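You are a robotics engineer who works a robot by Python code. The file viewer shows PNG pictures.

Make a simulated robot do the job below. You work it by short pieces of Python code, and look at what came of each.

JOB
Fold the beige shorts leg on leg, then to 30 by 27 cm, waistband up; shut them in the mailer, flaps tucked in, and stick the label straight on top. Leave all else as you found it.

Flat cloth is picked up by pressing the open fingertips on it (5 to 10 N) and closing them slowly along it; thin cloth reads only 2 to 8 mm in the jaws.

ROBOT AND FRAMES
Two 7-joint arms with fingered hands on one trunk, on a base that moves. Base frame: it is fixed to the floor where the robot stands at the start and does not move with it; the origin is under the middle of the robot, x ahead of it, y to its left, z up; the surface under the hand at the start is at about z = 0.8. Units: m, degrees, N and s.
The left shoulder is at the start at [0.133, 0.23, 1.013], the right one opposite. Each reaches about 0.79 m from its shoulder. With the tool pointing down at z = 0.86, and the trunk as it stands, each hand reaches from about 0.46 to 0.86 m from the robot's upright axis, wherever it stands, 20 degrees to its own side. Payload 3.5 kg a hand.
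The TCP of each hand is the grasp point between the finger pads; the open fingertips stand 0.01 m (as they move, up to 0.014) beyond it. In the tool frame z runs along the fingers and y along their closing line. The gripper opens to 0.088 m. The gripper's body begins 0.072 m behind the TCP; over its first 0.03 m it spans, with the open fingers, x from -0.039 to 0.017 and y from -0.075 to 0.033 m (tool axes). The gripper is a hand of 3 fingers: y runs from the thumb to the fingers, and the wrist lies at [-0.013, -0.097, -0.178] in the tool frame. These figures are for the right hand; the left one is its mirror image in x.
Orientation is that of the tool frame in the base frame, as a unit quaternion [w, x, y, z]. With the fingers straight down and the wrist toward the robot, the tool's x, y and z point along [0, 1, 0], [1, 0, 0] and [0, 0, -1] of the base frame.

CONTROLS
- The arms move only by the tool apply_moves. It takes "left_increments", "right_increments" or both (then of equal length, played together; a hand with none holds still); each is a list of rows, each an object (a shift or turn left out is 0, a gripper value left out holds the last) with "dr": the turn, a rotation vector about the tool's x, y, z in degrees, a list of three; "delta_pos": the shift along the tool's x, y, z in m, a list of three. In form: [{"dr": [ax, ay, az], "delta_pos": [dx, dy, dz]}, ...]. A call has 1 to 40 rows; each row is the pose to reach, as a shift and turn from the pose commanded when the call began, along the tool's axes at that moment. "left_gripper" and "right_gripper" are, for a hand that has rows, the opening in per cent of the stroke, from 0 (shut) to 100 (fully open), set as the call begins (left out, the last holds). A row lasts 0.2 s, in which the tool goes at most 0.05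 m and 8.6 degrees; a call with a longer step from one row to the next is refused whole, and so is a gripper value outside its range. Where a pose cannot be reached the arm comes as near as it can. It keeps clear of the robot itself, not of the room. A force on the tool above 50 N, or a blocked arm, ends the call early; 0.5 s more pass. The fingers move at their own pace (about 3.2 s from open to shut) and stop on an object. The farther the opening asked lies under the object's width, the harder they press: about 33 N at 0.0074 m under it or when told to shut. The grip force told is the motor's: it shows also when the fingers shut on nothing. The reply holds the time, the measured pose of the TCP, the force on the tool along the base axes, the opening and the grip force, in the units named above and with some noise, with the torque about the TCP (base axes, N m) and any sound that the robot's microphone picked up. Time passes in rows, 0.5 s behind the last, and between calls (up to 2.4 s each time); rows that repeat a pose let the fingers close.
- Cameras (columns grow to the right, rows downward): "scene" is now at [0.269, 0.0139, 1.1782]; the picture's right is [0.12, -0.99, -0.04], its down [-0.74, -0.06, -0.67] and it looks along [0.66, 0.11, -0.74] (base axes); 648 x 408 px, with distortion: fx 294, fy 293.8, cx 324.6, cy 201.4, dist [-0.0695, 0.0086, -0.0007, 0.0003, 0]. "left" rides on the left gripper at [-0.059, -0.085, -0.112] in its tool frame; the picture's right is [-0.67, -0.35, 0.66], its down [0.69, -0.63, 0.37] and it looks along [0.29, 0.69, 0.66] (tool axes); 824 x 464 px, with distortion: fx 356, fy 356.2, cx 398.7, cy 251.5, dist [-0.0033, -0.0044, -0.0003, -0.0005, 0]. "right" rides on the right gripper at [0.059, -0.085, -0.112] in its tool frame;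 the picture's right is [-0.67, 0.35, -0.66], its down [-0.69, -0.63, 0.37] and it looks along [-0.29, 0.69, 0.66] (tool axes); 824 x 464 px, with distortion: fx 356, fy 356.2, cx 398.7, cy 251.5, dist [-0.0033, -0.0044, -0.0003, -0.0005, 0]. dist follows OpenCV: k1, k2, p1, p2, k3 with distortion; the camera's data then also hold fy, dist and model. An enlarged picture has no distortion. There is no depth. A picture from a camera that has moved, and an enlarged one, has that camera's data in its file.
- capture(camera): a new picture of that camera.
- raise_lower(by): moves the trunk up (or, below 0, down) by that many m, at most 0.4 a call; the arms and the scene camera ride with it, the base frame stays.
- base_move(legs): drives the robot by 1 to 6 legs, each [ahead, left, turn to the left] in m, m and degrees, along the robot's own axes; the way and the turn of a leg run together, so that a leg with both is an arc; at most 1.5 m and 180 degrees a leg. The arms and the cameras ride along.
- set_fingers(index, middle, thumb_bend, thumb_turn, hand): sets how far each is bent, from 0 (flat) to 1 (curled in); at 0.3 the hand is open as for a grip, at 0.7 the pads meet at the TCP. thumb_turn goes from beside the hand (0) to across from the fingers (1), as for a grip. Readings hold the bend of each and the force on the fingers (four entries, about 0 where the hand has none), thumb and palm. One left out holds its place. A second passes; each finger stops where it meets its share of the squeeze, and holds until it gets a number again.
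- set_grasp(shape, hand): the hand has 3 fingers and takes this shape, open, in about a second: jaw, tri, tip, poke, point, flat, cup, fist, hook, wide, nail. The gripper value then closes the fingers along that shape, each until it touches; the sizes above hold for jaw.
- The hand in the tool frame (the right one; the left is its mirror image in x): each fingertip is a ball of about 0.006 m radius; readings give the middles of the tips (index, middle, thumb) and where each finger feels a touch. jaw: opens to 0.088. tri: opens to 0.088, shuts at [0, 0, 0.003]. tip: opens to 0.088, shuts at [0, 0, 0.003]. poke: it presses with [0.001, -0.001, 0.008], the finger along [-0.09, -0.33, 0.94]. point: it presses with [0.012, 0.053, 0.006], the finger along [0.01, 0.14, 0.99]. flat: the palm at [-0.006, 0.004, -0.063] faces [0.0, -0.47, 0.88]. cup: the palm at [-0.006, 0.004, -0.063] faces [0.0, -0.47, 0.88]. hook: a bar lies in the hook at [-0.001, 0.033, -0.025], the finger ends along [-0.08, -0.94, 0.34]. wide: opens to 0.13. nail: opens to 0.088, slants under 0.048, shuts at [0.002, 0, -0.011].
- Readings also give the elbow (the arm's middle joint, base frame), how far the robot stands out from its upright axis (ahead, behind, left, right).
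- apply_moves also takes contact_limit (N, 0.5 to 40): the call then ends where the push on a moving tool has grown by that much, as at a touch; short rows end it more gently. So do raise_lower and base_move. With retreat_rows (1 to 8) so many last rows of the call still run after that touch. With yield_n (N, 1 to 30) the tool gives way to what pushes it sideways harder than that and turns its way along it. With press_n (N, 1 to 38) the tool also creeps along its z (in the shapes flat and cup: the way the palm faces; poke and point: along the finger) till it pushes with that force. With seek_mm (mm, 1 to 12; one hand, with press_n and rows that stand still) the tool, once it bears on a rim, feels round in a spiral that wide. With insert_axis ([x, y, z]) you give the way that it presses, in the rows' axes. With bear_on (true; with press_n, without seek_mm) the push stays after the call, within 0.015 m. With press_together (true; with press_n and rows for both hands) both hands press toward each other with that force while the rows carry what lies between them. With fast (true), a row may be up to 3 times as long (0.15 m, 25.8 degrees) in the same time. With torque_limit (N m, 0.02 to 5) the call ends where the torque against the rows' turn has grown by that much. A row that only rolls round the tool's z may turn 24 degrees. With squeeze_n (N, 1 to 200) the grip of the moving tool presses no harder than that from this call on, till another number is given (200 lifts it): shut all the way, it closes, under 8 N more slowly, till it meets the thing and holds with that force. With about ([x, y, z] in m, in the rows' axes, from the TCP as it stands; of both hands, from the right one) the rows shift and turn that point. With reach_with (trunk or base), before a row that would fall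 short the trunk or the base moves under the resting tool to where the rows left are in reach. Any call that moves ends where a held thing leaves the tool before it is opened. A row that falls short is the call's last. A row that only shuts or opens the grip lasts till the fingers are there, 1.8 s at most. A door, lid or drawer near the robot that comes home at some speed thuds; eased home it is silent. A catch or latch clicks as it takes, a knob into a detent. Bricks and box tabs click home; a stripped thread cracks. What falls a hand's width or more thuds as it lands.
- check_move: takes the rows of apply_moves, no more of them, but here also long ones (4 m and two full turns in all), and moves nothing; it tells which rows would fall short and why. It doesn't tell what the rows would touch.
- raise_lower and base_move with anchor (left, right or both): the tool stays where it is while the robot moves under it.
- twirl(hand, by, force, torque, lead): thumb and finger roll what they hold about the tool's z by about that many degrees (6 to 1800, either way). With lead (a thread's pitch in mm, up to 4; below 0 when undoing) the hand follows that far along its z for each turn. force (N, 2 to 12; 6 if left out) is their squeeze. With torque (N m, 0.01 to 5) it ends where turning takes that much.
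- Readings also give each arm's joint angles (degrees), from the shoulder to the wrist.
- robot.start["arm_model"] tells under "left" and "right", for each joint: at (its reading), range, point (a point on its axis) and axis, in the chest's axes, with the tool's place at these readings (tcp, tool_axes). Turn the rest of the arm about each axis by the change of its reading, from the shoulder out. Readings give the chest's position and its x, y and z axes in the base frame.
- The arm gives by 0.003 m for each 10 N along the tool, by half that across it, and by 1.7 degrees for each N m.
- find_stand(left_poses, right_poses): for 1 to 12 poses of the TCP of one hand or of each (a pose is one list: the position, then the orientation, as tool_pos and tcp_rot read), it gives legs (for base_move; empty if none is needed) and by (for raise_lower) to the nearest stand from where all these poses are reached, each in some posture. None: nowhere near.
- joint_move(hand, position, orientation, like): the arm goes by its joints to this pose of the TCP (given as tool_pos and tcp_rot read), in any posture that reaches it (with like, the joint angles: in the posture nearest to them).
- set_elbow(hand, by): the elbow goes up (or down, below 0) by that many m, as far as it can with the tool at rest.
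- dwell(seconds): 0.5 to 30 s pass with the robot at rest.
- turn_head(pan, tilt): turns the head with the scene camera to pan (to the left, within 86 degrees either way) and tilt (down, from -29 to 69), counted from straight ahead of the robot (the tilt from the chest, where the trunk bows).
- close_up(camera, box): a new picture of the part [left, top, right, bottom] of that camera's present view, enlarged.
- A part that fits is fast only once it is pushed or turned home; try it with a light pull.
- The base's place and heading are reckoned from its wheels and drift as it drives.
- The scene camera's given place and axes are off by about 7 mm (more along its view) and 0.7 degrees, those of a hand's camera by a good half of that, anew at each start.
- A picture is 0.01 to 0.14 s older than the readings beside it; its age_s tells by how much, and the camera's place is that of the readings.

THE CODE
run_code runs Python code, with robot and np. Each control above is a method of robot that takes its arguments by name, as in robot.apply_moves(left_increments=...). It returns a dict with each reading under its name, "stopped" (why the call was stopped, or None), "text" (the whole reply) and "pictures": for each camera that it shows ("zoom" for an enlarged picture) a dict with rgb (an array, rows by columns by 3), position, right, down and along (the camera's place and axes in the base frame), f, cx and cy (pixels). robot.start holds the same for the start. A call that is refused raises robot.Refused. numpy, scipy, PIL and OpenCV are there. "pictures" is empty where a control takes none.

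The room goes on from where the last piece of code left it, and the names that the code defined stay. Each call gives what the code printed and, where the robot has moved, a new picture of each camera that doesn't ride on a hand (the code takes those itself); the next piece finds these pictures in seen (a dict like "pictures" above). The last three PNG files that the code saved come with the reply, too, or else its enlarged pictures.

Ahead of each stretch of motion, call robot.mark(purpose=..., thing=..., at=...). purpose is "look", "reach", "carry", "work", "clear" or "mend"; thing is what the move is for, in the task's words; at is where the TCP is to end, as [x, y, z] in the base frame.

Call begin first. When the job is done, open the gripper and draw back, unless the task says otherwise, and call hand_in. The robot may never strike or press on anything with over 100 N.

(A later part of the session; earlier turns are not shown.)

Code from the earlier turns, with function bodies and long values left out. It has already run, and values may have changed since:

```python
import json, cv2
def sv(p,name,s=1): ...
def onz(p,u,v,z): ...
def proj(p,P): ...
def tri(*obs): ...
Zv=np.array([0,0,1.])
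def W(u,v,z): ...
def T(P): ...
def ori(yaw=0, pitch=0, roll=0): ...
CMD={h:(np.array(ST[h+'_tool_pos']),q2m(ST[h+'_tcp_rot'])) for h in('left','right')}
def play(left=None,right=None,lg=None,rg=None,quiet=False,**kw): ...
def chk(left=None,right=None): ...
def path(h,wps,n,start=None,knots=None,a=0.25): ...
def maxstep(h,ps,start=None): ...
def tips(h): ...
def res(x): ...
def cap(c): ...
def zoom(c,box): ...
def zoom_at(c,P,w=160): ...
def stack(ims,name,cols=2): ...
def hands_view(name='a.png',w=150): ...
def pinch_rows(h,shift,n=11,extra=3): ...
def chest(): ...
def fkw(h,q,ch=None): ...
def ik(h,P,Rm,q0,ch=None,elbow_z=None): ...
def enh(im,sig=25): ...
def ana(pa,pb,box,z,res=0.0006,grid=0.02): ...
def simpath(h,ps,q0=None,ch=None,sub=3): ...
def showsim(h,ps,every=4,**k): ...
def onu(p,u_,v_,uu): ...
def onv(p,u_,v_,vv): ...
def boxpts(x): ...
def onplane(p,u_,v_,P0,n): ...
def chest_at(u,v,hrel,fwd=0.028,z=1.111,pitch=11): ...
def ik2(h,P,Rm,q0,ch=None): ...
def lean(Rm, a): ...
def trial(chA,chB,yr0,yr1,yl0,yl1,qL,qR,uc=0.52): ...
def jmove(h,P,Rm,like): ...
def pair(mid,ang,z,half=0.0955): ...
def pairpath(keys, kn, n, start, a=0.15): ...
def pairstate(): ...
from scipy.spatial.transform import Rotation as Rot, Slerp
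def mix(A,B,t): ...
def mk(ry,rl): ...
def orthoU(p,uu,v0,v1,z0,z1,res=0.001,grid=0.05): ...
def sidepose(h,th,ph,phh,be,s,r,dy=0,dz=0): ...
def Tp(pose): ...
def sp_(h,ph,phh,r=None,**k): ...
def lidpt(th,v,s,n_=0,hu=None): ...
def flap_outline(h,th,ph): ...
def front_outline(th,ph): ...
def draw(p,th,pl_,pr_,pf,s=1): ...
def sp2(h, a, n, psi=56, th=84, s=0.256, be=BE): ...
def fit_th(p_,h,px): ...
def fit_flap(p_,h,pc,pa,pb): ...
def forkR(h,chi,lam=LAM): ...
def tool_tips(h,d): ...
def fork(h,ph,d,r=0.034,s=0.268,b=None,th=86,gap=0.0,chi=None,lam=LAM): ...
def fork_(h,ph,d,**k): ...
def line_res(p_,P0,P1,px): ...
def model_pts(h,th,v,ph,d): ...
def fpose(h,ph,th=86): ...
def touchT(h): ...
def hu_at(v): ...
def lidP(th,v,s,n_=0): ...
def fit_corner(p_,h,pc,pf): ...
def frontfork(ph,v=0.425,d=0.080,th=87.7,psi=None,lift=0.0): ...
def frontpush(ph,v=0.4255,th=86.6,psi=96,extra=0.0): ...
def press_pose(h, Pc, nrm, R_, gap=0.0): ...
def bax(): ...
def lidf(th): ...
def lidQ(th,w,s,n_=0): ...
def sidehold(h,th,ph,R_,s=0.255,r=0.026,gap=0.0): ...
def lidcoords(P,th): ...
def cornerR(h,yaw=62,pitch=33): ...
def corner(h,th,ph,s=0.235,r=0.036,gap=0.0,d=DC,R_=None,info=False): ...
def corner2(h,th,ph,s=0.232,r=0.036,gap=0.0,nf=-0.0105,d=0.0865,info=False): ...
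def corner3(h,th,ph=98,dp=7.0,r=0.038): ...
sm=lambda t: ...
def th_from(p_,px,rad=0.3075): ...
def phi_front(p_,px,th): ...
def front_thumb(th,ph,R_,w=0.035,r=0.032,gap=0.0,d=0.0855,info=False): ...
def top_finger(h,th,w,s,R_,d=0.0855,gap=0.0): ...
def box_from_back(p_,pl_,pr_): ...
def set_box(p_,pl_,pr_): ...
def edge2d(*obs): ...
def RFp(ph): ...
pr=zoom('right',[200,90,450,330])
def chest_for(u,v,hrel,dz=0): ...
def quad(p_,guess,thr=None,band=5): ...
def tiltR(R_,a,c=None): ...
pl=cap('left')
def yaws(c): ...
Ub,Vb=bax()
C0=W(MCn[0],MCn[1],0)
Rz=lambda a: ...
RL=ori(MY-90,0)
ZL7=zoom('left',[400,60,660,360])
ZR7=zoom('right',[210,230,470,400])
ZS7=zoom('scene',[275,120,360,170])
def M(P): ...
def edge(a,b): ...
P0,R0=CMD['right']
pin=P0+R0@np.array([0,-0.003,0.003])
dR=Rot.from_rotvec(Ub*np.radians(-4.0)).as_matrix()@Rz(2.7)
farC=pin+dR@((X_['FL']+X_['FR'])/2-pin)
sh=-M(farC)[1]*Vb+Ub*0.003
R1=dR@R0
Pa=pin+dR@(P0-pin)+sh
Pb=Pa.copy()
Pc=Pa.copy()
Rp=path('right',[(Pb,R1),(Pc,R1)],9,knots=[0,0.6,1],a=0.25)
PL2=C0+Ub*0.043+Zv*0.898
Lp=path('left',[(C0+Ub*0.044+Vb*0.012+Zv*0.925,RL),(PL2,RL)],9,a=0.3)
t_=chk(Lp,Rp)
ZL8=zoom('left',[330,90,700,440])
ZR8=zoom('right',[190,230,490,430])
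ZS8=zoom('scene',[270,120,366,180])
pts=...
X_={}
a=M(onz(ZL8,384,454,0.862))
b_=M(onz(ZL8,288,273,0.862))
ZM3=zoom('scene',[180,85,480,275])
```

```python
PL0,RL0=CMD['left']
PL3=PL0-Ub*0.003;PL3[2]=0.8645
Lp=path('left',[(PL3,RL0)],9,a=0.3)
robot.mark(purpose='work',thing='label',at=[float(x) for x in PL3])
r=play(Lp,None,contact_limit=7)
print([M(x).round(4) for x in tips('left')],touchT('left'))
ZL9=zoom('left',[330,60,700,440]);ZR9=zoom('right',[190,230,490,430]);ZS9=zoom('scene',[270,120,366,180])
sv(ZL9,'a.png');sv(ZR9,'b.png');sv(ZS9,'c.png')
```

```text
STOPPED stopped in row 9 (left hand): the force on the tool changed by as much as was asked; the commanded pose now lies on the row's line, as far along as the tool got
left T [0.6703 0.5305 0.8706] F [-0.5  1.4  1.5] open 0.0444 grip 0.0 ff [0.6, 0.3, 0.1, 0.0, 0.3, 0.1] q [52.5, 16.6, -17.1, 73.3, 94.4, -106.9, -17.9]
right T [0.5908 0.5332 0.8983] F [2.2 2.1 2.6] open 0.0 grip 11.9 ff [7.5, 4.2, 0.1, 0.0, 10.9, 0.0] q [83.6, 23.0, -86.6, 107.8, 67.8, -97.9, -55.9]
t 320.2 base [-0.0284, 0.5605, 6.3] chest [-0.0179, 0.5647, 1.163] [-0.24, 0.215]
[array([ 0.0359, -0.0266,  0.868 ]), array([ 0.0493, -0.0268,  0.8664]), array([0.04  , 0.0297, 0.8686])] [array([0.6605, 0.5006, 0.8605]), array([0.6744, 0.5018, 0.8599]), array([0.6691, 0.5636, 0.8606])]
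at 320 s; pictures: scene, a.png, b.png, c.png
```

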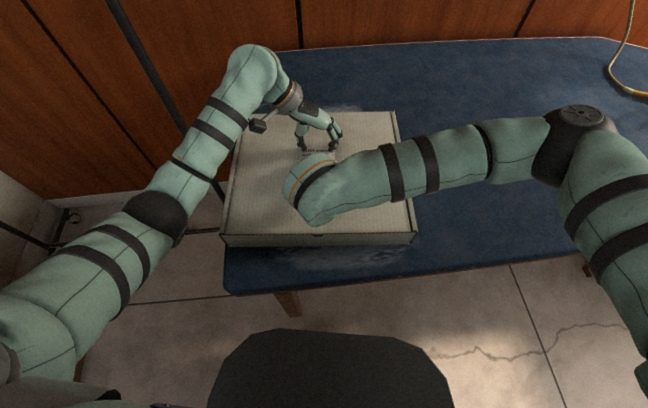

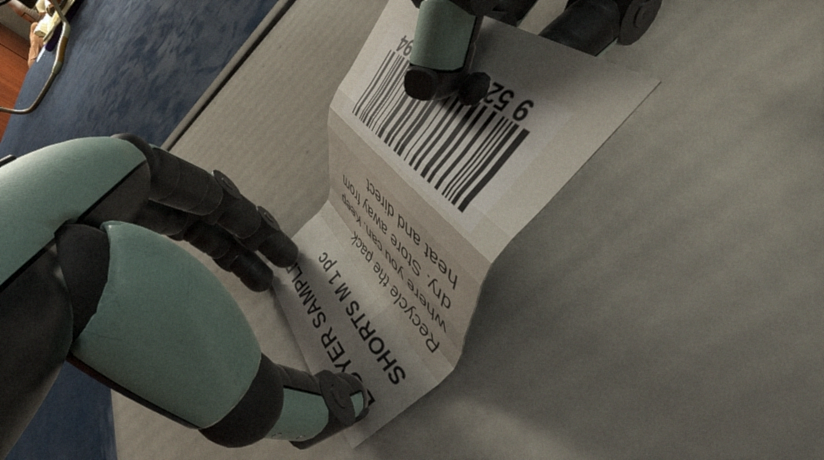

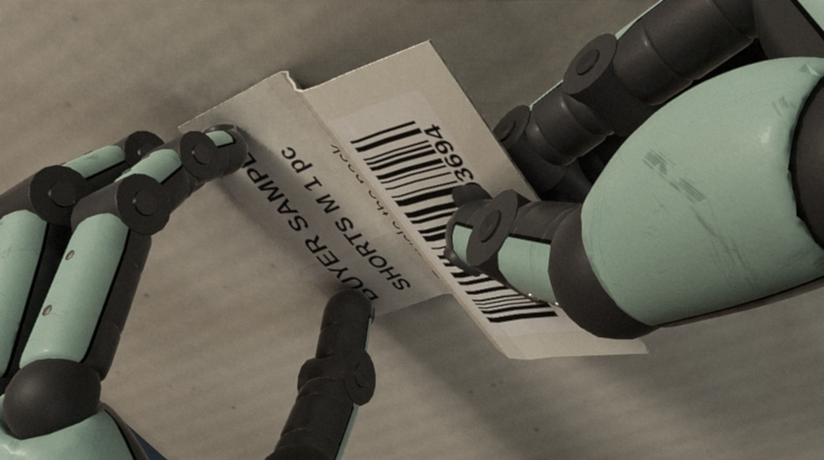

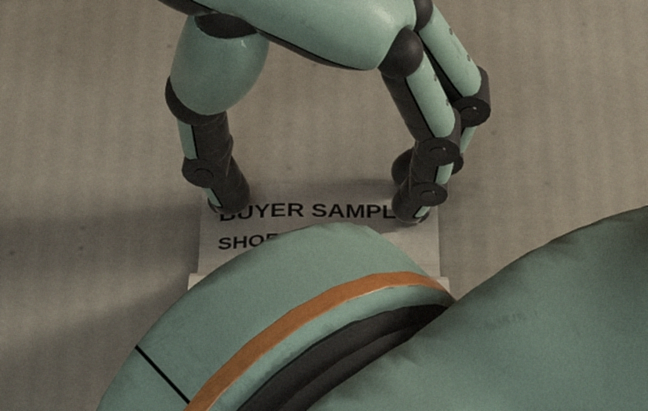

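```python
pts={'FL':[(ZL9,353,448),(ZS9,203,187)],'FR':[(ZR9,178,127),(ZS9,437,184)],
'aL':[(ZL9,458,368),(ZR9,452,293)],'aR':[(ZL9,327,201),(ZR9,284,71)],
'kL':[(ZL9,493,262),(ZR9,508,358)],'kR':[(ZL9,331,105),(ZR9,302,90)],'NL':[(ZL9,661,82),(ZR9,648,352)]}
X_={}
for k,o in pts.items():
    X,e=tri(*o);X_[k]=X;print(k,M(X).round(4),e)
print(edge('FL','FR'),'|',edge('aL','aR'),'|',edge('kL','kR'))
for p_,l in ((ZL9,[(353,448),(458,368),(327,201)]),(ZR9,[(178,127),(284,71)]),(ZS9,[(203,187),(437,184)])):
    print([M(onz(p_,*px,0.8605)).round(4) for px in l])
print([M(x).round(4) for x in tips('right')])
```

```text
FL [0.0501 0.0397 0.8595] [0.0008, 0.0008]
FR [ 0.0577 -0.0371  0.8519] [0.0003, 0.0003]
aL [0.0127 0.0383 0.8612] [0.0032, 0.0032]
aR [ 0.0116 -0.038   0.8608] [0.0001, 0.0001]
kL [-0.0132  0.0371  0.8932] [0.0023, 0.0023]
kR [-0.0144 -0.0395  0.8912] [0.0009, 0.0009]
NL [-0.0498  0.037   0.9053] [0.0026, 0.0026]
len 0.0776 yaw 5.7 roll 5.7 | len 0.0764 yaw -0.8 roll 0.3 | len 0.0766 yaw -0.9 roll 1.5
[array([0.0488, 0.0406, 0.8605]), array([0.0101, 0.04  , 0.8605]), array([ 0.0116, -0.0382,  0.8605])]
[array([ 0.0491, -0.0391,  0.8605]), array([ 0.012 , -0.038 ,  0.8605])]
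[array([0.0501, 0.0392, 0.8605]), array([ 0.0498, -0.0366,  0.8605])]
[array([-0.0354, -0.0052,  0.8962]), array([-0.0386,  0.0089,  0.8965]), array([-0.0352, -0.0007,  0.9033])]
at 320 s; pictures: none, as the robot has not moved
```

```python
PL0,RL0=CMD['left'];P0,R0=CMD['right'];print(M(PL0),M(P0))
Lp=path('left',[(PL0-Zv*0.003,RL0)],3)+[(PL0-Zv*0.003,RL0)]*4
R1=Rot.from_rotvec(Vb*np.radians(6)).as_matrix()@R0
P1=P0-Ub*0.0115-Zv*0.010
Rp=path('right',[(P0-Ub*0.006-Zv*0.004,mix(R0,R1,0.5)),(P1,R1)],7,a=0.3)
t_=chk(Lp,Rp);assert 'every' in t_
robot.mark(purpose='work',thing='label',at=[float(x) for x in P1])
r=play(Lp,Rp,contact_limit=14)
print([M(x).round(4) for x in tips('left')],[M(x).round(4) for x in tips('right')])
ZL9=zoom('left',[330,20,700,440]);ZR9=zoom('right',[190,230,490,430])
sv(ZL9,'a.png');sv(ZR9,'b.png')
```

```text
[0.0403 0.0011 0.8706] [-0.0392 -0.0006  0.8983]
every row is in reach
left T [0.6699 0.5303 0.8695] F [-1.2  0.9  6.4] open 0.0432 grip 0.1 ff [0.3, 1.5, 0.1, 0.0, 4.1, 0.0] q [52.3, 16.5, -17.0, 73.3, 94.4, -106.7, -18.2]
right T [0.5801 0.5336 0.8886] F [4.9 3.  1.1] open 0.0 grip 12.2 ff [6.8, 4.4, 0.1, 0.0, 10.8, 0.0] q [83.5, 23.1, -85.6, 107.1, 73.2, -96.4, -58.2]
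t 322.1 base [-0.0284, 0.5605, 6.3] chest [-0.0181, 0.5645, 1.1631] [-0.24, 0.215]
[array([ 0.0354, -0.0268,  0.867 ]), array([ 0.0492, -0.0266,  0.8664]), array([0.0409, 0.0288, 0.8678])] [array([-0.0464, -0.0053,  0.8862]), array([-0.0496,  0.0088,  0.8867]), array([-0.0454, -0.0008,  0.8931])]
at 322 s; pictures: scene, a.png, b.png
```

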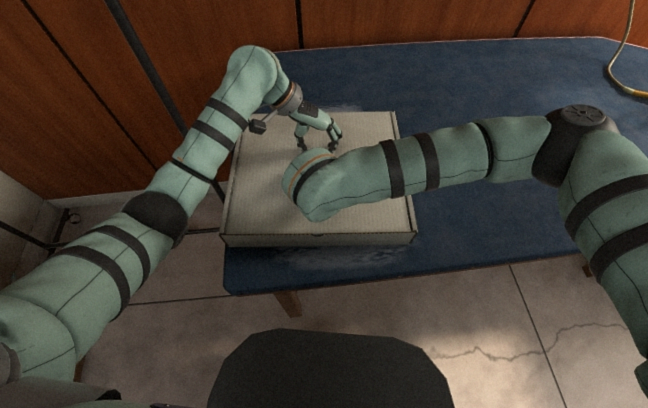

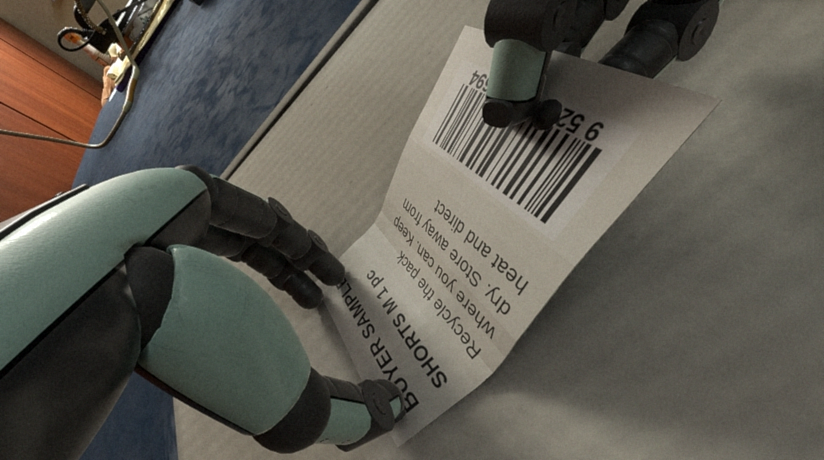

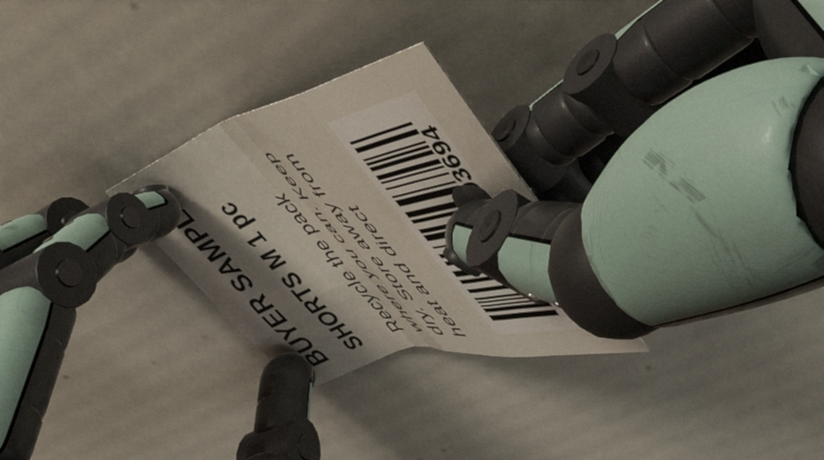

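```python
P0,R0=CMD['right']
Rp=[(P0+Zv*0.001,R0),(P0+Zv*0.002,R0),(P0+Zv*0.003-Ub*0.001,R0)]
P1=P0-Ub*0.042+Zv*0.014
Rp+=path('right',[(P0-Ub*0.022+Zv*0.005,R0),(P1,R0)],7,start=Rp[-1],a=0.3)
t_=chk(None,Rp);assert 'every' in t_
robot.mark(purpose='clear',thing='label',at=[float(x) for x in P1])
r=play(None,Rp,rg=16,squeeze_n=200)
ZL9=zoom('left',[330,0,750,440]);ZR9=zoom('right',[190,200,490,430])
sv(ZL9,'a.png');sv(ZR9,'b.png')
```

```text
every row is in reach
left T [0.6698 0.5302 0.8696] F [-0.2  0.7  4.5] open 0.0438 grip 0.0 ff [0.0, 4.1, 0.0, 0.0, 0.0, 0.0] q [52.2, 16.5, -16.9, 73.2, 94.3, -106.4, -18.6]
right T [0.5371 0.5359 0.9024] F [1.5 2.2 0.9] open 0.0133 grip 0.0 ff [0.0, 0.0, 0.0, 0.1, 0.1, 0.1] q [85.8, 23.1, -86.9, 115.7, 77.3, -102.9, -47.8]
t 325.6 base [-0.0284, 0.5605, 6.3] chest [-0.0187, 0.5643, 1.1631] [-0.24, 0.215]
at 326 s; pictures: scene, a.png, b.png
```

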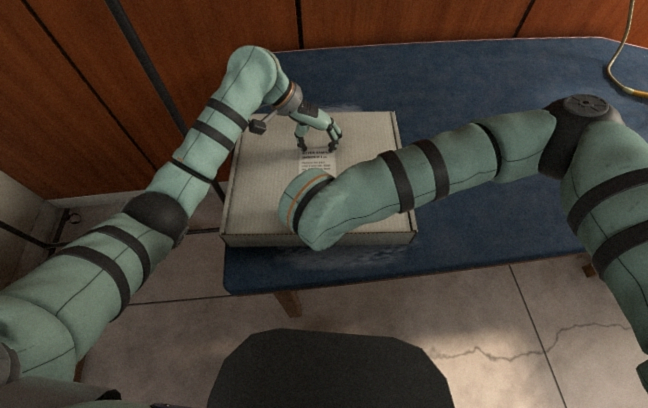

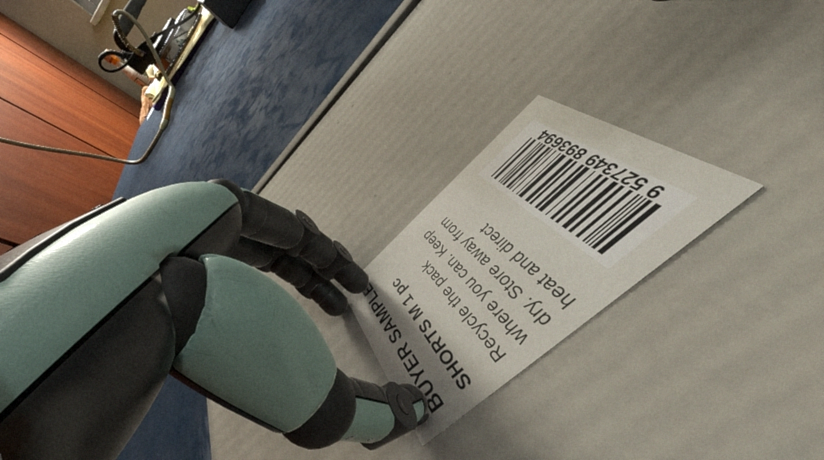

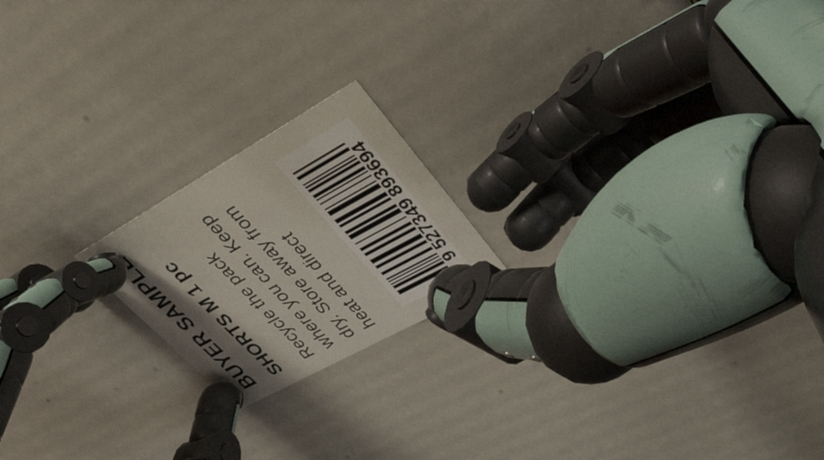

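```python
pts={'FL':[(ZL9,423,446),(ZR9,247,408)],'NR':[(ZL9,539,95),(ZR9,357,80)]}
for k,o in pts.items():
    X,e=tri(*o);print(k,M(X).round(4),e)
c=[M(onz(ZL9,423,446,0.860)),M(onz(ZR9,78,253,0.860)),M(onz(ZL9,539,95,0.859)),M(onz(ZL9,766,186,0.859))];print(np.round(c,4),yaws(c))
def MP(a,b,z): return C0+Ub*a+Vb*b+Zv*z
P0,R0=CMD['right'];print(M(P0))
Rp=path('right',[(MP(-0.145,-0.055,0.908),R0),(MP(-0.178,-0.11,0.872),R0),(MP(-0.168,-0.12,0.845),R0)],12,a=0.3)
for p_,R_ in Rp: print(M(p_+R_@np.array([0,0.013,0.003])).round(3),end=' ')
print();chk(None,Rp);showsim('right',Rp)
PL0,RL0=CMD['left']
Lp=path('left',[(PL0-Ub*0.093,RL0)],12);chk(Lp,None);showsim('left',Lp)
```

```text
FL [0.0469 0.0396 0.8561] [0.0002, 0.0002]
NR [-0.0686 -0.0389  0.8596] [0.0014, 0.0014]
[[ 0.0448  0.041   0.86  ]
 [ 0.0443 -0.0391  0.86  ]
 [-0.0697 -0.0382  0.859 ]
 [-0.0713  0.0392  0.859 ]] (array([ 0.91, -0.45, -0.36,  1.15]), array([-0.013 ,  0.0007]), [0.1161, 0.0801, 0.114, 0.0774])
[-0.0927 -0.0006  0.9023]
[-0.098 -0.004  0.89 ] [-0.106 -0.011  0.892] [-0.118 -0.022  0.894] [-0.132 -0.036  0.895] [-0.144 -0.051  0.895] [-0.156 -0.067  0.893] [-0.168 -0.084  0.884] [-0.177 -0.1    0.872] [-0.18  -0.111  0.858] [-0.177 -0.117  0.845] [-0.173 -0.12   0.836] [-0.17  -0.121  0.832] 
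every row is in reach
r 3 [  86.   28.  -89.  127.   78. -107.  -41.] elbow [0.437 0.229 1.124] wrist [0.373 0.503 1.067] err 0.000
r 7 [  80.   37.  -96.  140.   69. -110.  -35.] elbow [0.414 0.177 1.107] wrist [0.324 0.443 1.044] err 0.000
r 11 [  74.   41. -100.  137.   57. -102.  -41.] elbow [0.394 0.153 1.085] wrist [0.33  0.421 1.004] err 0.000
every row is in reach
l 3 [  49.   17.  -18.   80.   95. -108.  -14.] elbow [0.439 0.789 0.962] wrist [0.661 0.628 1.048] err 0.000
l 7 [  43.   19.  -20.   92.   95. -109.   -7.] elbow [0.42  0.806 0.944] wrist [0.622 0.63  1.048] err 0.000
l 11 [  40.   20.  -22.   99.   95. -110.   -3.] elbow [0.407 0.816 0.934] wrist [0.595 0.631 1.048] err 0.000
at 326 s; pictures: scene
```

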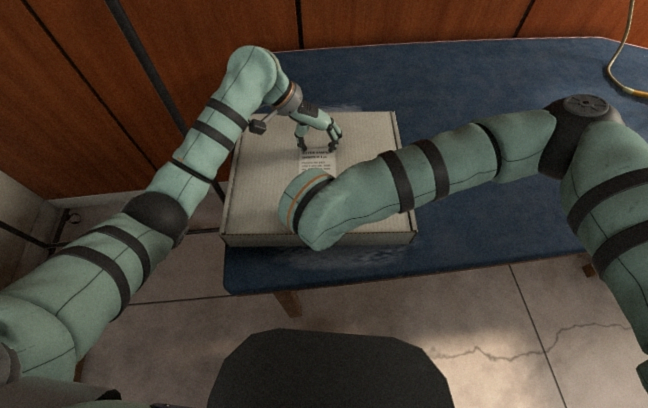

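```python
ZM4=zoom('scene',[180,85,480,275])
a=cv2.cvtColor(ZM3['rgb'],cv2.COLOR_RGB2GRAY);b_=cv2.cvtColor(ZM4['rgb'],cv2.COLOR_RGB2GRAY)
def track(pa,pb,px,w=14,s=14):
    a=cv2.cvtColor(pa['rgb'],cv2.COLOR_RGB2GRAY);b_=cv2.cvtColor(pb['rgb'],cv2.COLOR_RGB2GRAY)
    x,y=px;t=a[y-w:y+w+1,x-w:x+w+1];m=cv2.matchTemplate(b_[y-w-s:y+w+s+1,x-w-s:x+w+s+1],t,cv2.TM_CCOEFF_NORMED)
    j,i=np.unravel_index(np.argmax(m),m.shape);return (x+i-s,y+j-s),round(float(m.max()),2)
for px in [(459,60),(508,316),(86,321)]:
    q_,sc=track(ZM3,ZM4,px);print(px,q_,sc,M(onz(ZM3,*px,0.862)).round(4),M(onz(ZM4,*q_,0.862)).round(4))
sv(ZM4,'a.png');sv(zoom('scene',[270,125,366,185]),'b.png')
```

```text
(459, 60) (np.int64(459), np.int64(60)) 0.99 [ 0.1577 -0.1807  0.862 ] [ 0.1578 -0.1809  0.862 ]
(508, 316) (np.int64(508), np.int64(315)) 0.96 [-0.1568 -0.181   0.862 ] [-0.1563 -0.1812  0.862 ]
(86, 321) (np.int64(86), np.int64(321)) 0.87 [-0.1554  0.183   0.862 ] [-0.1558  0.1832  0.862 ]
at 326 s; pictures: a.png, b.png
```

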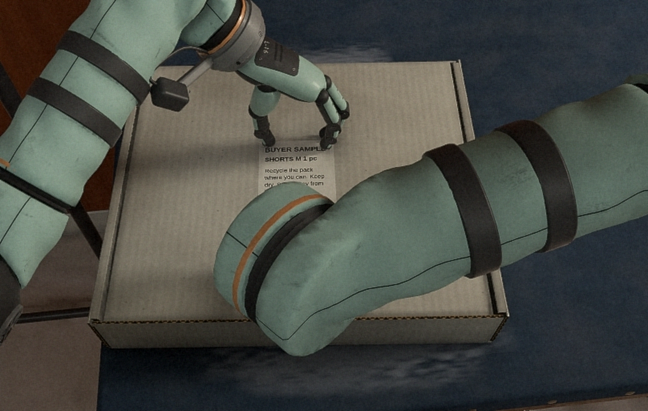

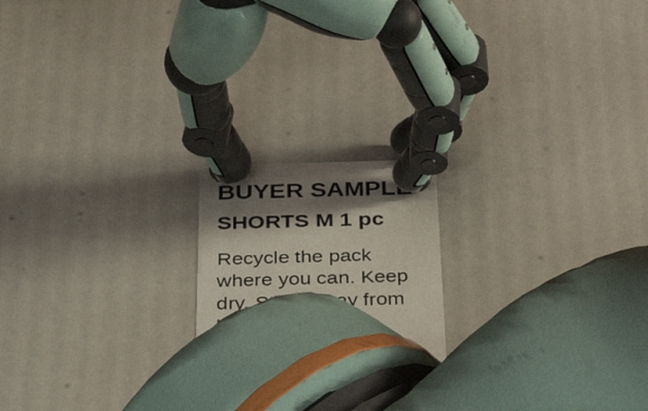

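```python
PL0,RL0=CMD['left'];m=M(PL0)
Lp=path('left',[(MP(m[0]-0.003,0.0005,0.876),RL0),(MP(0.026,0.0005,0.877),RL0),(MP(0.024,0.0005,0.8705),RL0)],12,a=0.3)
t_=chk(Lp,Rp);assert 'every' in t_
robot.mark(purpose='reach',thing='label and mailer',at=[float(x) for x in Lp[-1][0]])
r=play(Lp,Rp)
print([M(x).round(4) for x in tips('right')])
robot.mark(purpose='work',thing='label',at=[float(x) for x in Lp[-1][0]])
r=play([CMD['left']]*6,None,press_n=12)
print([M(x).round(4) for x in tips('left')],touchT('left'))
ZL10=zoom('left',[330,0,750,440]);ZM5=zoom('scene',[180,85,480,275])
sv(ZL10,'a.png');sv(ZM5,'b.png')
```

```text
every row is in reach
left T [0.6537 0.5307 0.869 ] F [0.2 3.4 3.1] open 0.0441 grip 0.2 ff [0.1, 2.1, 0.0, 0.0, 0.1, 0.0] q [49.9, 17.2, -17.9, 77.9, 94.6, -107.0, -15.8]
right T [0.4531 0.4209 0.8464] F [-3.   2.3  9.3] open 0.0128 grip 0.1 ff [0.1, 0.0, 0.1, 0.0, 9.0, 0.1] q [74.1, 40.9, -100.5, 137.7, 56.9, -103.6, -40.3]
t 329.2 base [-0.0284, 0.5605, 6.3] chest [-0.0203, 0.5635, 1.1631] [-0.24, 0.215]
[array([-0.1714, -0.1261,  0.8328]), array([-0.1741, -0.1112,  0.8326]), array([-0.162 , -0.1196,  0.8598])]
left T [0.6543 0.5305 0.8687] F [ 0.6  2.1 12.5] open 0.0438 grip 0.0 ff [0.1, 7.1, 0.1, 0.0, 5.2, 0.0] q [49.9, 17.1, -17.8, 77.6, 94.3, -106.6, -16.2]
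right T [0.4539 0.421  0.8472] F [-1.1  3.2 12.2] open 0.0136 grip 0.0 ff [0.0, 0.1, 0.0, 0.0, 10.9, 0.0] q [74.2, 41.0, -100.4, 137.5, 56.8, -103.4, -40.5]
t 330.9 base [-0.0284, 0.5605, 6.3] chest [-0.0214, 0.5635, 1.1631] [-0.24, 0.215]
[array([ 0.0196, -0.0271,  0.8657]), array([ 0.0334, -0.0273,  0.8654]), array([0.0239, 0.0296, 0.8667])] [None, array([0.6631, 0.5029, 0.8589]), array([0.6528, 0.5625, 0.8586])]
at 331 s; pictures: scene, a.png, b.png
```

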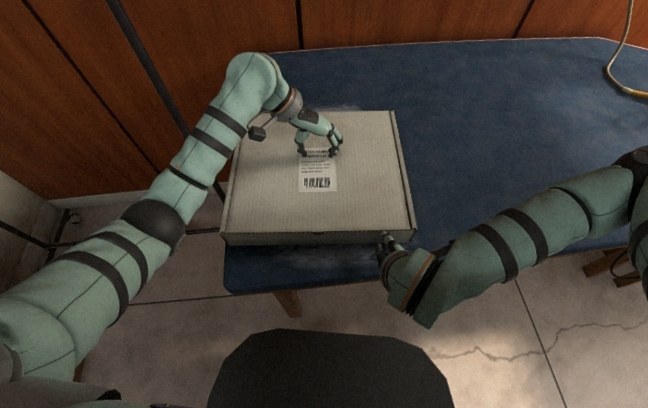

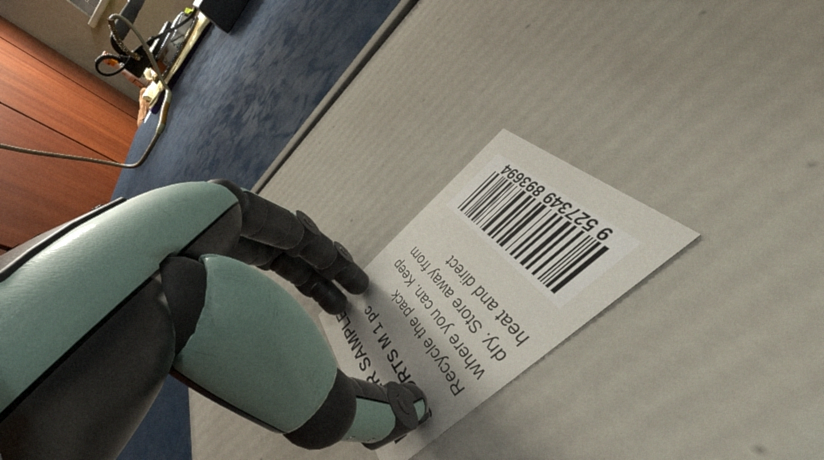

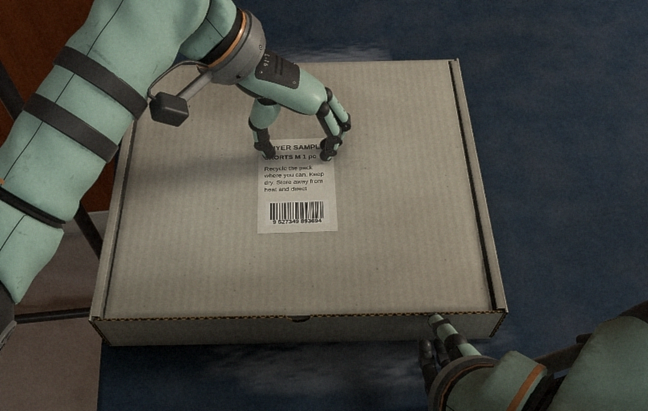

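```python
def label_now(p_,guess=None):
    g=guess or [proj(p_,MP(a,b_,0.859))[0] for a,b_ in [(0.046,0.039),(0.046,-0.038),(-0.069,-0.038),(-0.069,0.039)]]
    return np.round(g,1)
print([M(onz(ZL10,*px,0.859)).round(4) for px in [(503,128),(701,235)]])
PL0,RL0=CMD['left']
Lp=path('left',[(PL0-Ub*0.02,RL0)],5,a=0.3)
robot.mark(purpose='work',thing='label',at=[float(x) for x in Lp[-1][0]])
r=play(Lp,None,press_n=12)
print([M(x).round(4) for x in tips('left')],touchT('left'))
ZL11=zoom('left',[330,0,750,440]);ZM6=zoom('scene',[180,85,480,275])
for px in [(258,233),(338,231),(459,60),(508,312),(88,317)]:
    q_,sc=track(ZM5,ZM6,px,w=10,s=22 if px[1]>100 and px[0]<400 and px[0]>100 else 10);print(px,q_,sc)
sv(ZL11,'a.png');sv(ZM6,'b.png')
```

```text
[array([-0.0675, -0.0386,  0.859 ]), array([-0.0692,  0.0392,  0.859 ])]
left T [0.6355 0.5319 0.8686] F [ 3.7  1.5 11.1] open 0.0444 grip 0.1 ff [0.0, 5.9, 0.1, 0.0, 4.1, 0.1] q [47.1, 18.1, -19.1, 83.8, 94.6, -107.3, -12.6]
right T [0.4542 0.4214 0.8477] F [-1.3  2.8 13.5] open 0.0133 grip 0.1 ff [0.0, 0.0, 0.1, 0.0, 12.2, 0.1] q [74.2, 41.0, -100.4, 137.7, 56.9, -103.6, -40.4]
t 332.4 base [-0.0284, 0.5605, 6.3] chest [-0.0207, 0.5641, 1.1631] [-0.24, 0.215]
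[array([ 0.0006, -0.0268,  0.8664]), array([ 0.0145, -0.0269,  0.8656]), array([0.0053, 0.0293, 0.8652])] [None, array([0.6433, 0.505 , 0.8587]), array([0.634 , 0.5653, 0.8587])]
(258, 233) (np.int64(258), np.int64(233)) 0.96
(338, 231) (np.int64(338), np.int64(231)) 0.96
(459, 60) (np.int64(459), np.int64(60)) 0.95
(508, 312) (np.int64(509), np.int64(313)) 0.91
(88, 317) (np.int64(88), np.int64(317)) 0.95
at 332 s; pictures: scene, a.png, b.png
```

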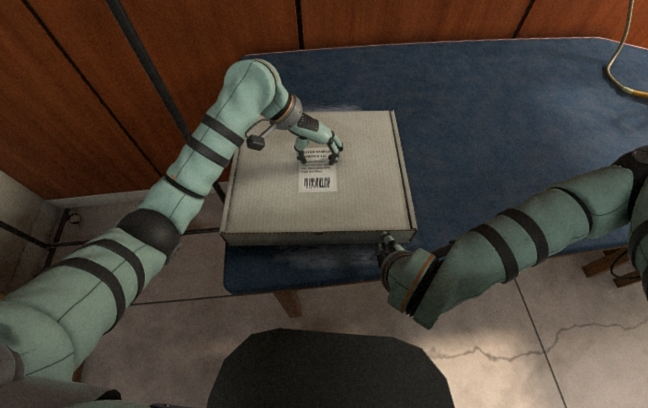

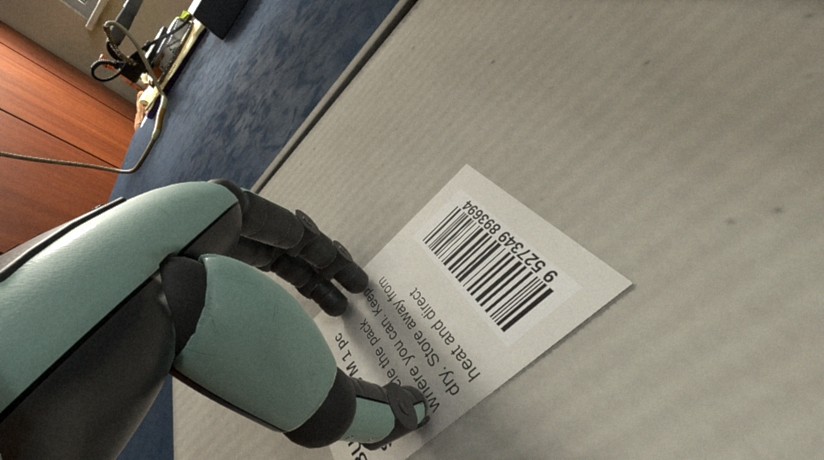

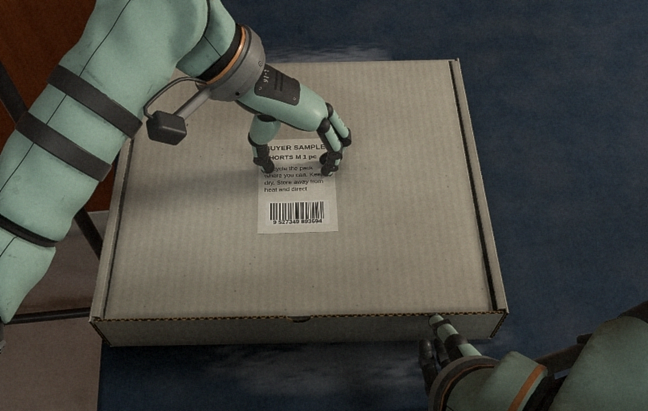

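```python
PL0,RL0=CMD['left'];m=M(PL0);print(m)
Lp=path('left',[(PL0-Ub*(m[0]+0.061),RL0)],16,a=0.2)
robot.mark(purpose='work',thing='label',at=[float(x) for x in Lp[-1][0]])
r=play(Lp,None,press_n=12)
print([M(x).round(4) for x in tips('left')],touchT('left'))
ZL12=zoom('left',[300,100,720,464]);ZM7=zoom('scene',[180,85,480,275])
sv(ZL12,'a.png');sv(ZM7,'b.png')
```

```text
[0.0055 0.0006 0.8686]
left T [0.5692 0.5359 0.8676] F [ 4.1  2.5 14.5] open 0.0438 grip 0.0 ff [0.0, 6.9, 0.0, 0.0, 8.6, 0.0] q [39.0, 21.3, -23.3, 101.3, 94.5, -108.0, -2.4]
right T [0.4541 0.4213 0.848 ] F [-1.1  2.9 14.5] open 0.0125 grip 0.2 ff [0.0, 0.0, 0.0, 0.0, 13.0, 0.1] q [74.2, 41.0, -100.4, 137.7, 56.9, -103.5, -40.4]
t 336.1 base [-0.0284, 0.5605, 6.3] chest [-0.0212, 0.5639, 1.1631] [-0.24, 0.215]
[array([-0.0659, -0.0264,  0.8654]), array([-0.0512, -0.027 ,  0.8649]), array([-0.0587,  0.0288,  0.865 ])] [None, array([0.5778, 0.5087, 0.8578]), array([0.5703, 0.5681, 0.857 ])]
at 336 s; pictures: scene, a.png, b.png
```

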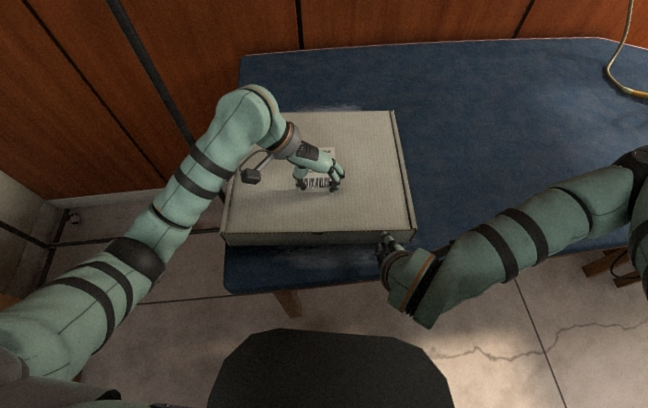

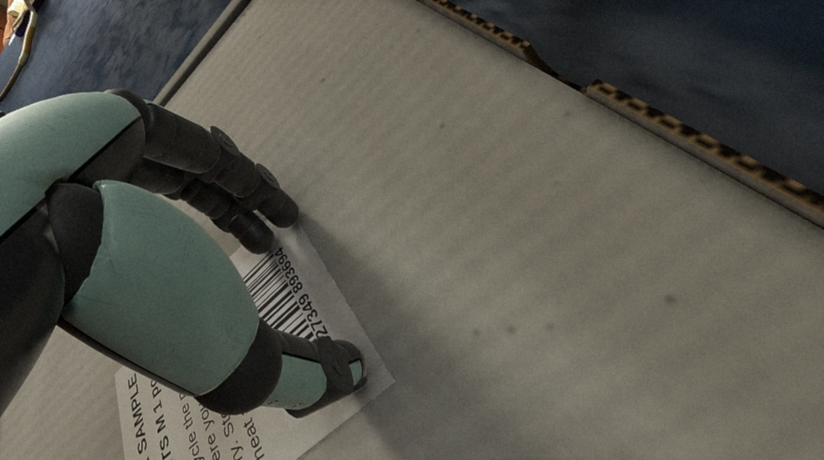

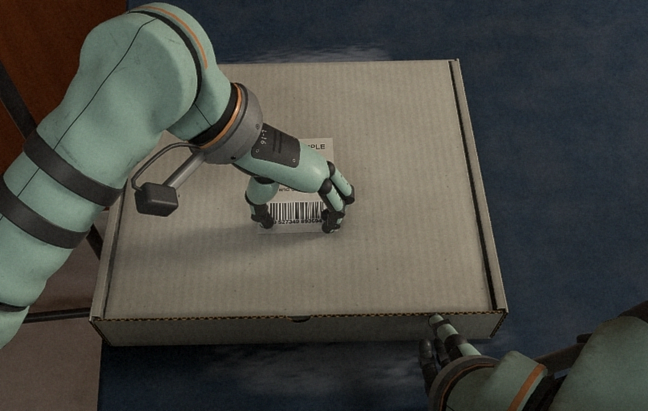

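```python
PL0,RL0=CMD['left']
Lp=path('left',[(MP(-0.061,0.0,0.877),RL0),(MP(-0.060,0.0,0.878),RL0),(MP(-0.060,0.0,0.8695),RL0)],7,knots=[0,0.35,0.65,1],a=0.2)
robot.mark(purpose='work',thing='label',at=[float(x) for x in MP(0.034,0,0.869)])
r=play(Lp,None,lg=12,quiet=True)
PL0,RL0=CMD['left']
Lp=[(PL0,RL0)]*2+path('left',[(PL0+Ub*0.094,RL0)],18,a=0.2)
r=play(Lp,None,press_n=12)
print([M(x).round(4) for x in tips('left')],touchT('left'))
ZL13=zoom('left',[300,0,750,400]);ZM8=zoom('scene',[180,85,480,275])
sv(ZL13,'a.png');sv(ZM8,'b.png')
```

```text
left T [0.6607 0.5287 0.8689] F [-7.3  1.  12.6] open 0.0116 grip 0.1 ff [0.0, 2.1, 0.0, 0.1, 10.4, 0.0] q [51.9, 18.4, -20.3, 74.9, 95.5, -103.9, -17.6]
right T [0.4543 0.421  0.8478] F [ 1.1  2.5 12.3] open 0.0128 grip 0.1 ff [0.0, 0.0, 0.1, 0.0, 10.8, 0.2] q [74.3, 41.1, -100.3, 137.5, 56.9, -103.2, -40.7]
t 342.5 base [-0.0284, 0.5605, 6.3] chest [-0.0222, 0.5635, 1.1631] [-0.24, 0.215]
[array([ 0.026 , -0.0118,  0.8662]), array([ 0.0391, -0.0107,  0.8669]), array([0.0307, 0.0103, 0.8673])] [None, array([0.6673, 0.5202, 0.8587]), array([0.6586, 0.5428, 0.8595])]
at 343 s; pictures: scene, a.png, b.png
```

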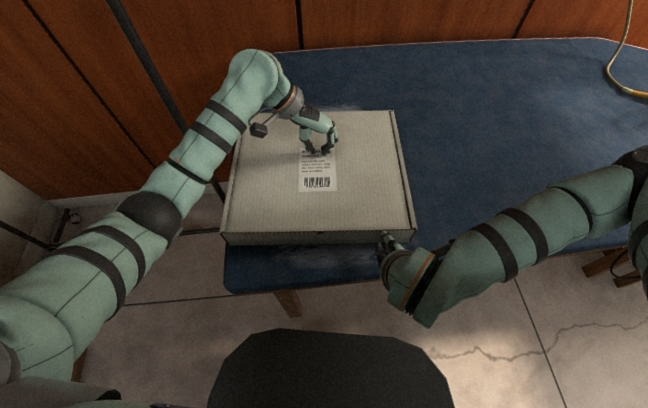

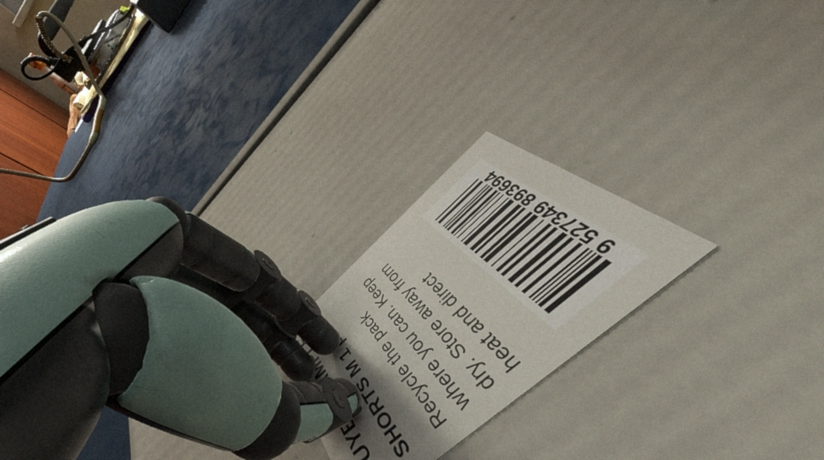

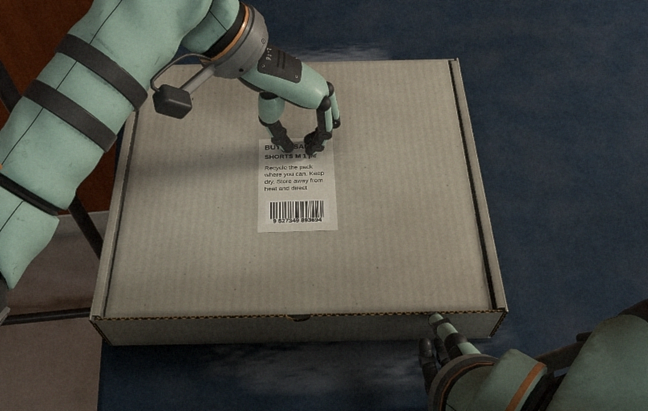

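```python
PL0,RL0=CMD['left'];P0,R0=CMD['right']
Lp=path('left',[(PL0+Zv*0.035,RL0),(W(0.62,0.66,0.99),ori(-75,5)),(W(0.56,0.76,1.02),ori(-60,8))],16,knots=[0,0.22,0.65,1],a=0.2)
Rp=path('right',[(P0+Zv*0.035-Ub*0.006-Vb*0.004,R0),(W(0.46,0.32,0.95),R0),(W(0.48,0.17,0.99),R0)],16,knots=[0,0.22,0.6,1],a=0.2)
print(maxstep('left',Lp),maxstep('right',Rp));t_=chk(Lp,Rp);showsim('left',Lp);showsim('right',Rp)
assert 'every' in t_
robot.mark(purpose='clear',thing='mailer',at=[float(x) for x in Lp[-1][0]])
r=play(Lp,Rp,lg=100,rg=100)
ZM9=zoom('scene',[180,85,480,275]);ZLb=zoom('scene',[268,135,368,205]);pl=cap('left');pr=cap('right')
sv(ZM9,'a.png');sv(ZLb,'b.png');stack([pl,pr],'c.png')
```

```text
(np.float64(0.035), np.float64(3.26)) (np.float64(0.0301), np.float64(0.0))
right hand would fall short: row 6, 7, 8, 9, 10, 11, 12, 13, 14, 15, 16 (row 6: joint 4 at its end (1 is at the shoulder); short by 0.009 m and 0.0 degrees; another posture of the arm reaches the last pose; with reach_with the robot looks for a place from which the rows are in reach)
l 3 [  55.   20.  -20.   76.   99. -107.  -14.] elbow [0.459 0.788 0.991] wrist [0.679 0.625 1.079] err 0.000
l 7 [  48.   33.  -14.   97.  107. -109.    5.] elbow [0.442 0.869 0.993] wrist [0.635 0.712 1.137] err 0.000
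l 11 [  35.   49.   -1.  115.  114. -107.   16.] elbow [0.388 0.961 1.002] wrist [0.568 0.815 1.172] err 0.000
l 15 [  21.   55.   13.  125.  117. -105.   21.] elbow [0.331 1.005 1.004] wrist [0.511 0.871 1.183] err 0.000
r 3 [  78.   43.  -98.  142.   64. -106.  -39.] elbow [0.396 0.15  1.111] wrist [0.322 0.418 1.039] err 0.000
r 7 [ 135.   33. -145.  144.   40.  -50.  -18.] elbow [0.386 0.269 1.363] wrist [0.353 0.362 1.093] err 0.017
r 11 [ 132.   82. -145.  144.   60.  -46.  -83.] elbow [0.245 0.063 1.324] wrist [0.364 0.244 1.136] err 0.014
r 15 [ 136.  106. -147.  139.   76.  -50. -117.] elbow [0.141 0.022 1.272] wrist [0.354 0.17  1.149] err 0.000
Traceback (most recent call last):
  File "code203", line 5, in <module>
    assert 'every' in t_
           ^^^^^^^^^^^^^
AssertionError
at 343 s; pictures: scene
```

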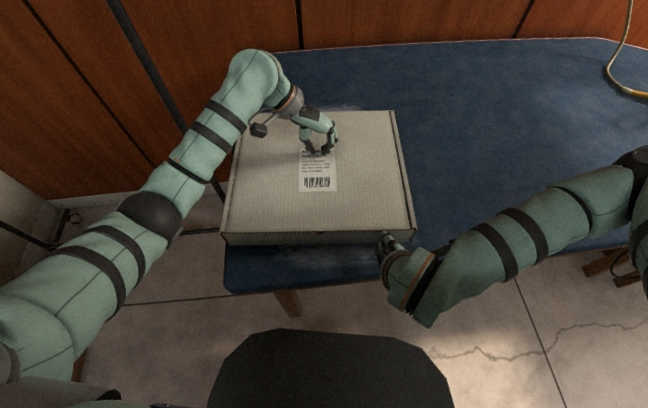

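```python
Lp=path('left',[(PL0+Zv*0.035,RL0),(W(0.63,0.64,0.97),ori(-78,5)),(W(0.60,0.72,1.00),ori(-66,8))],16,knots=[0,0.22,0.65,1],a=0.2)
Rf=ori(180+8,-88)
Rp=path('right',[(P0+Zv*0.03-Ub*0.003-Vb*0.008,mix(R0,Rf,0.25)),(W(0.50,0.30,0.925),mix(R0,Rf,0.7)),(W(0.55,0.15,0.95),Rf)],16,knots=[0,0.22,0.6,1],a=0.2)
print(maxstep('left',Lp),maxstep('right',Rp));t_=chk(Lp,Rp);showsim('right',Rp)
for i,(p_,R_) in enumerate(Rp[:10]):
    d=min(0.05,0.013+0.0138*0.2*(i+1));print(i,M(p_+R_@np.array([0,d+0.006,0.009])).round(3),end=' ')
assert 'every' in t_
robot.mark(purpose='clear',thing='mailer',at=[float(x) for x in Lp[-1][0]])
r=play(Lp,Rp,lg=100,rg=100)
ZM9=zoom('scene',[180,85,480,275]);ZLb=zoom('scene',[268,135,368,205]);pl=cap('left');pr=cap('right')
sv(ZM9,'a.png');sv(ZLb,'b.png');stack([pl,pr],'c.png')
```

```text
(np.float64(0.0287), np.float64(2.77)) (np.float64(0.032), np.float64(1.89))
right hand would fall short: row 7, 8, 9, 10, 11, 12, 13, 14, 15, 16 (row 7: the arm would meet the robot's body; short by 0.019 m and 1.0 degrees; another posture of the arm reaches the last pose; with reach_with the robot looks for a place from which the rows are in reach)
r 3 [  75.   43. -100.  142.   56. -108.  -38.] elbow [0.388 0.144 1.097] wrist [0.312 0.412 1.023] err 0.000
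r 7 [ 113.   46. -141.  144.   29.  -78.  -18.] elbow [0.4   0.174 1.272] wrist [0.334 0.331 1.041] err 0.006
r 11 [ 114.   77. -147.  138.    5.  -53.  -42.] elbow [0.285 0.061 1.281] wrist [0.357 0.22  1.053] err 0.000
r 15 [ 113.   90. -146.  127.  -10.  -31.  -49.] elbow [0.222 0.032 1.271] wrist [0.376 0.138 1.053] err 0.000
0 [-0.17  -0.12   0.827] 1 [-0.172 -0.121  0.83 ] 2 [-0.173 -0.124  0.837] 3 [-0.173 -0.127  0.844] 4 [-0.171 -0.135  0.851] 5 [-0.162 -0.152  0.859] 6 [-0.148 -0.176  0.866] 7 [-0.133 -0.203  0.873] 8 [-0.119 -0.23   0.878] 9 [-0.107 -0.254  0.882] Traceback (most recent call last):
  File "code204", line 7, in <module>
    assert 'every' in t_
           ^^^^^^^^^^^^^
AssertionError
at 343 s; pictures: scene
```

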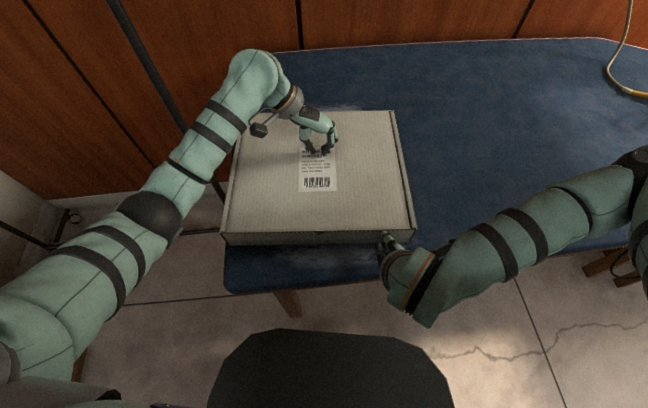

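```python
p0=T(P0)
for k_,wps in enumerate([
 [(W(p0[0],p0[1]+0.004,p0[2]+0.04),R0),(W(0.50,0.40,0.925),R0),(W(0.56,0.31,0.95),R0),(W(0.57,0.19,0.97),R0)],
 [(W(p0[0],p0[1]+0.008,p0[2]+0.04),R0),(W(0.51,0.41,0.93),R0),(W(0.58,0.31,0.95),R0),(W(0.58,0.19,0.97),R0)]]):
    Rp=path('right',wps,18,knots=[0,0.2,0.42,0.7,1],a=0.2)
    t_=chk(None,Rp);showsim('right',Rp,every=3)
    for i,(p_,R_) in enumerate(Rp[:12]):
        d=min(0.05,0.013+0.0138*0.2*(i+1));print(i,M(p_+R_@np.array([0,d+0.006,0.009])).round(3),end=' ')
    print()
    if 'every' in t_: break
```

```text
every row is in reach
r 2 [  77.   41.  -98.  139.   63. -104.  -40.] elbow [0.398 0.156 1.103] wrist [0.329 0.425 1.028] err 0.000
r 5 [  83.   45.  -94.  141.   70. -102.  -43.] elbow [0.398 0.146 1.138] wrist [0.343 0.418 1.066] err 0.000
r 8 [ 84.  56. -89. 137.  72. -90. -61.] elbow [0.37  0.106 1.17 ] wrist [0.394 0.381 1.093] err 0.000
r 11 [ 83.  70. -86. 131.  74. -76. -83.] elbow [0.319 0.061 1.192] wrist [0.434 0.311 1.109] err 0.000
r 14 [  81.   83.  -85.  128.   78.  -64. -102.] elbow [0.26  0.031 1.212] wrist [0.443 0.234 1.123] err 0.000
r 17 [  80.   89.  -84.  125.   82.  -58. -114.] elbow [0.231 0.022 1.222] wrist [0.444 0.19  1.129] err 0.000
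0 [-0.17  -0.12   0.828] 1 [-0.171 -0.118  0.832] 2 [-0.172 -0.117  0.841] 3 [-0.173 -0.117  0.851] 4 [-0.172 -0.118  0.861] 5 [-0.16  -0.123  0.87 ] 6 [-0.143 -0.132  0.879] 7 [-0.127 -0.143  0.885] 8 [-0.111 -0.158  0.89 ] 9 [-0.093 -0.179  0.893] 10 [-0.078 -0.203  0.896] 11 [-0.07  -0.227  0.899]
at 343 s; pictures: scene
```

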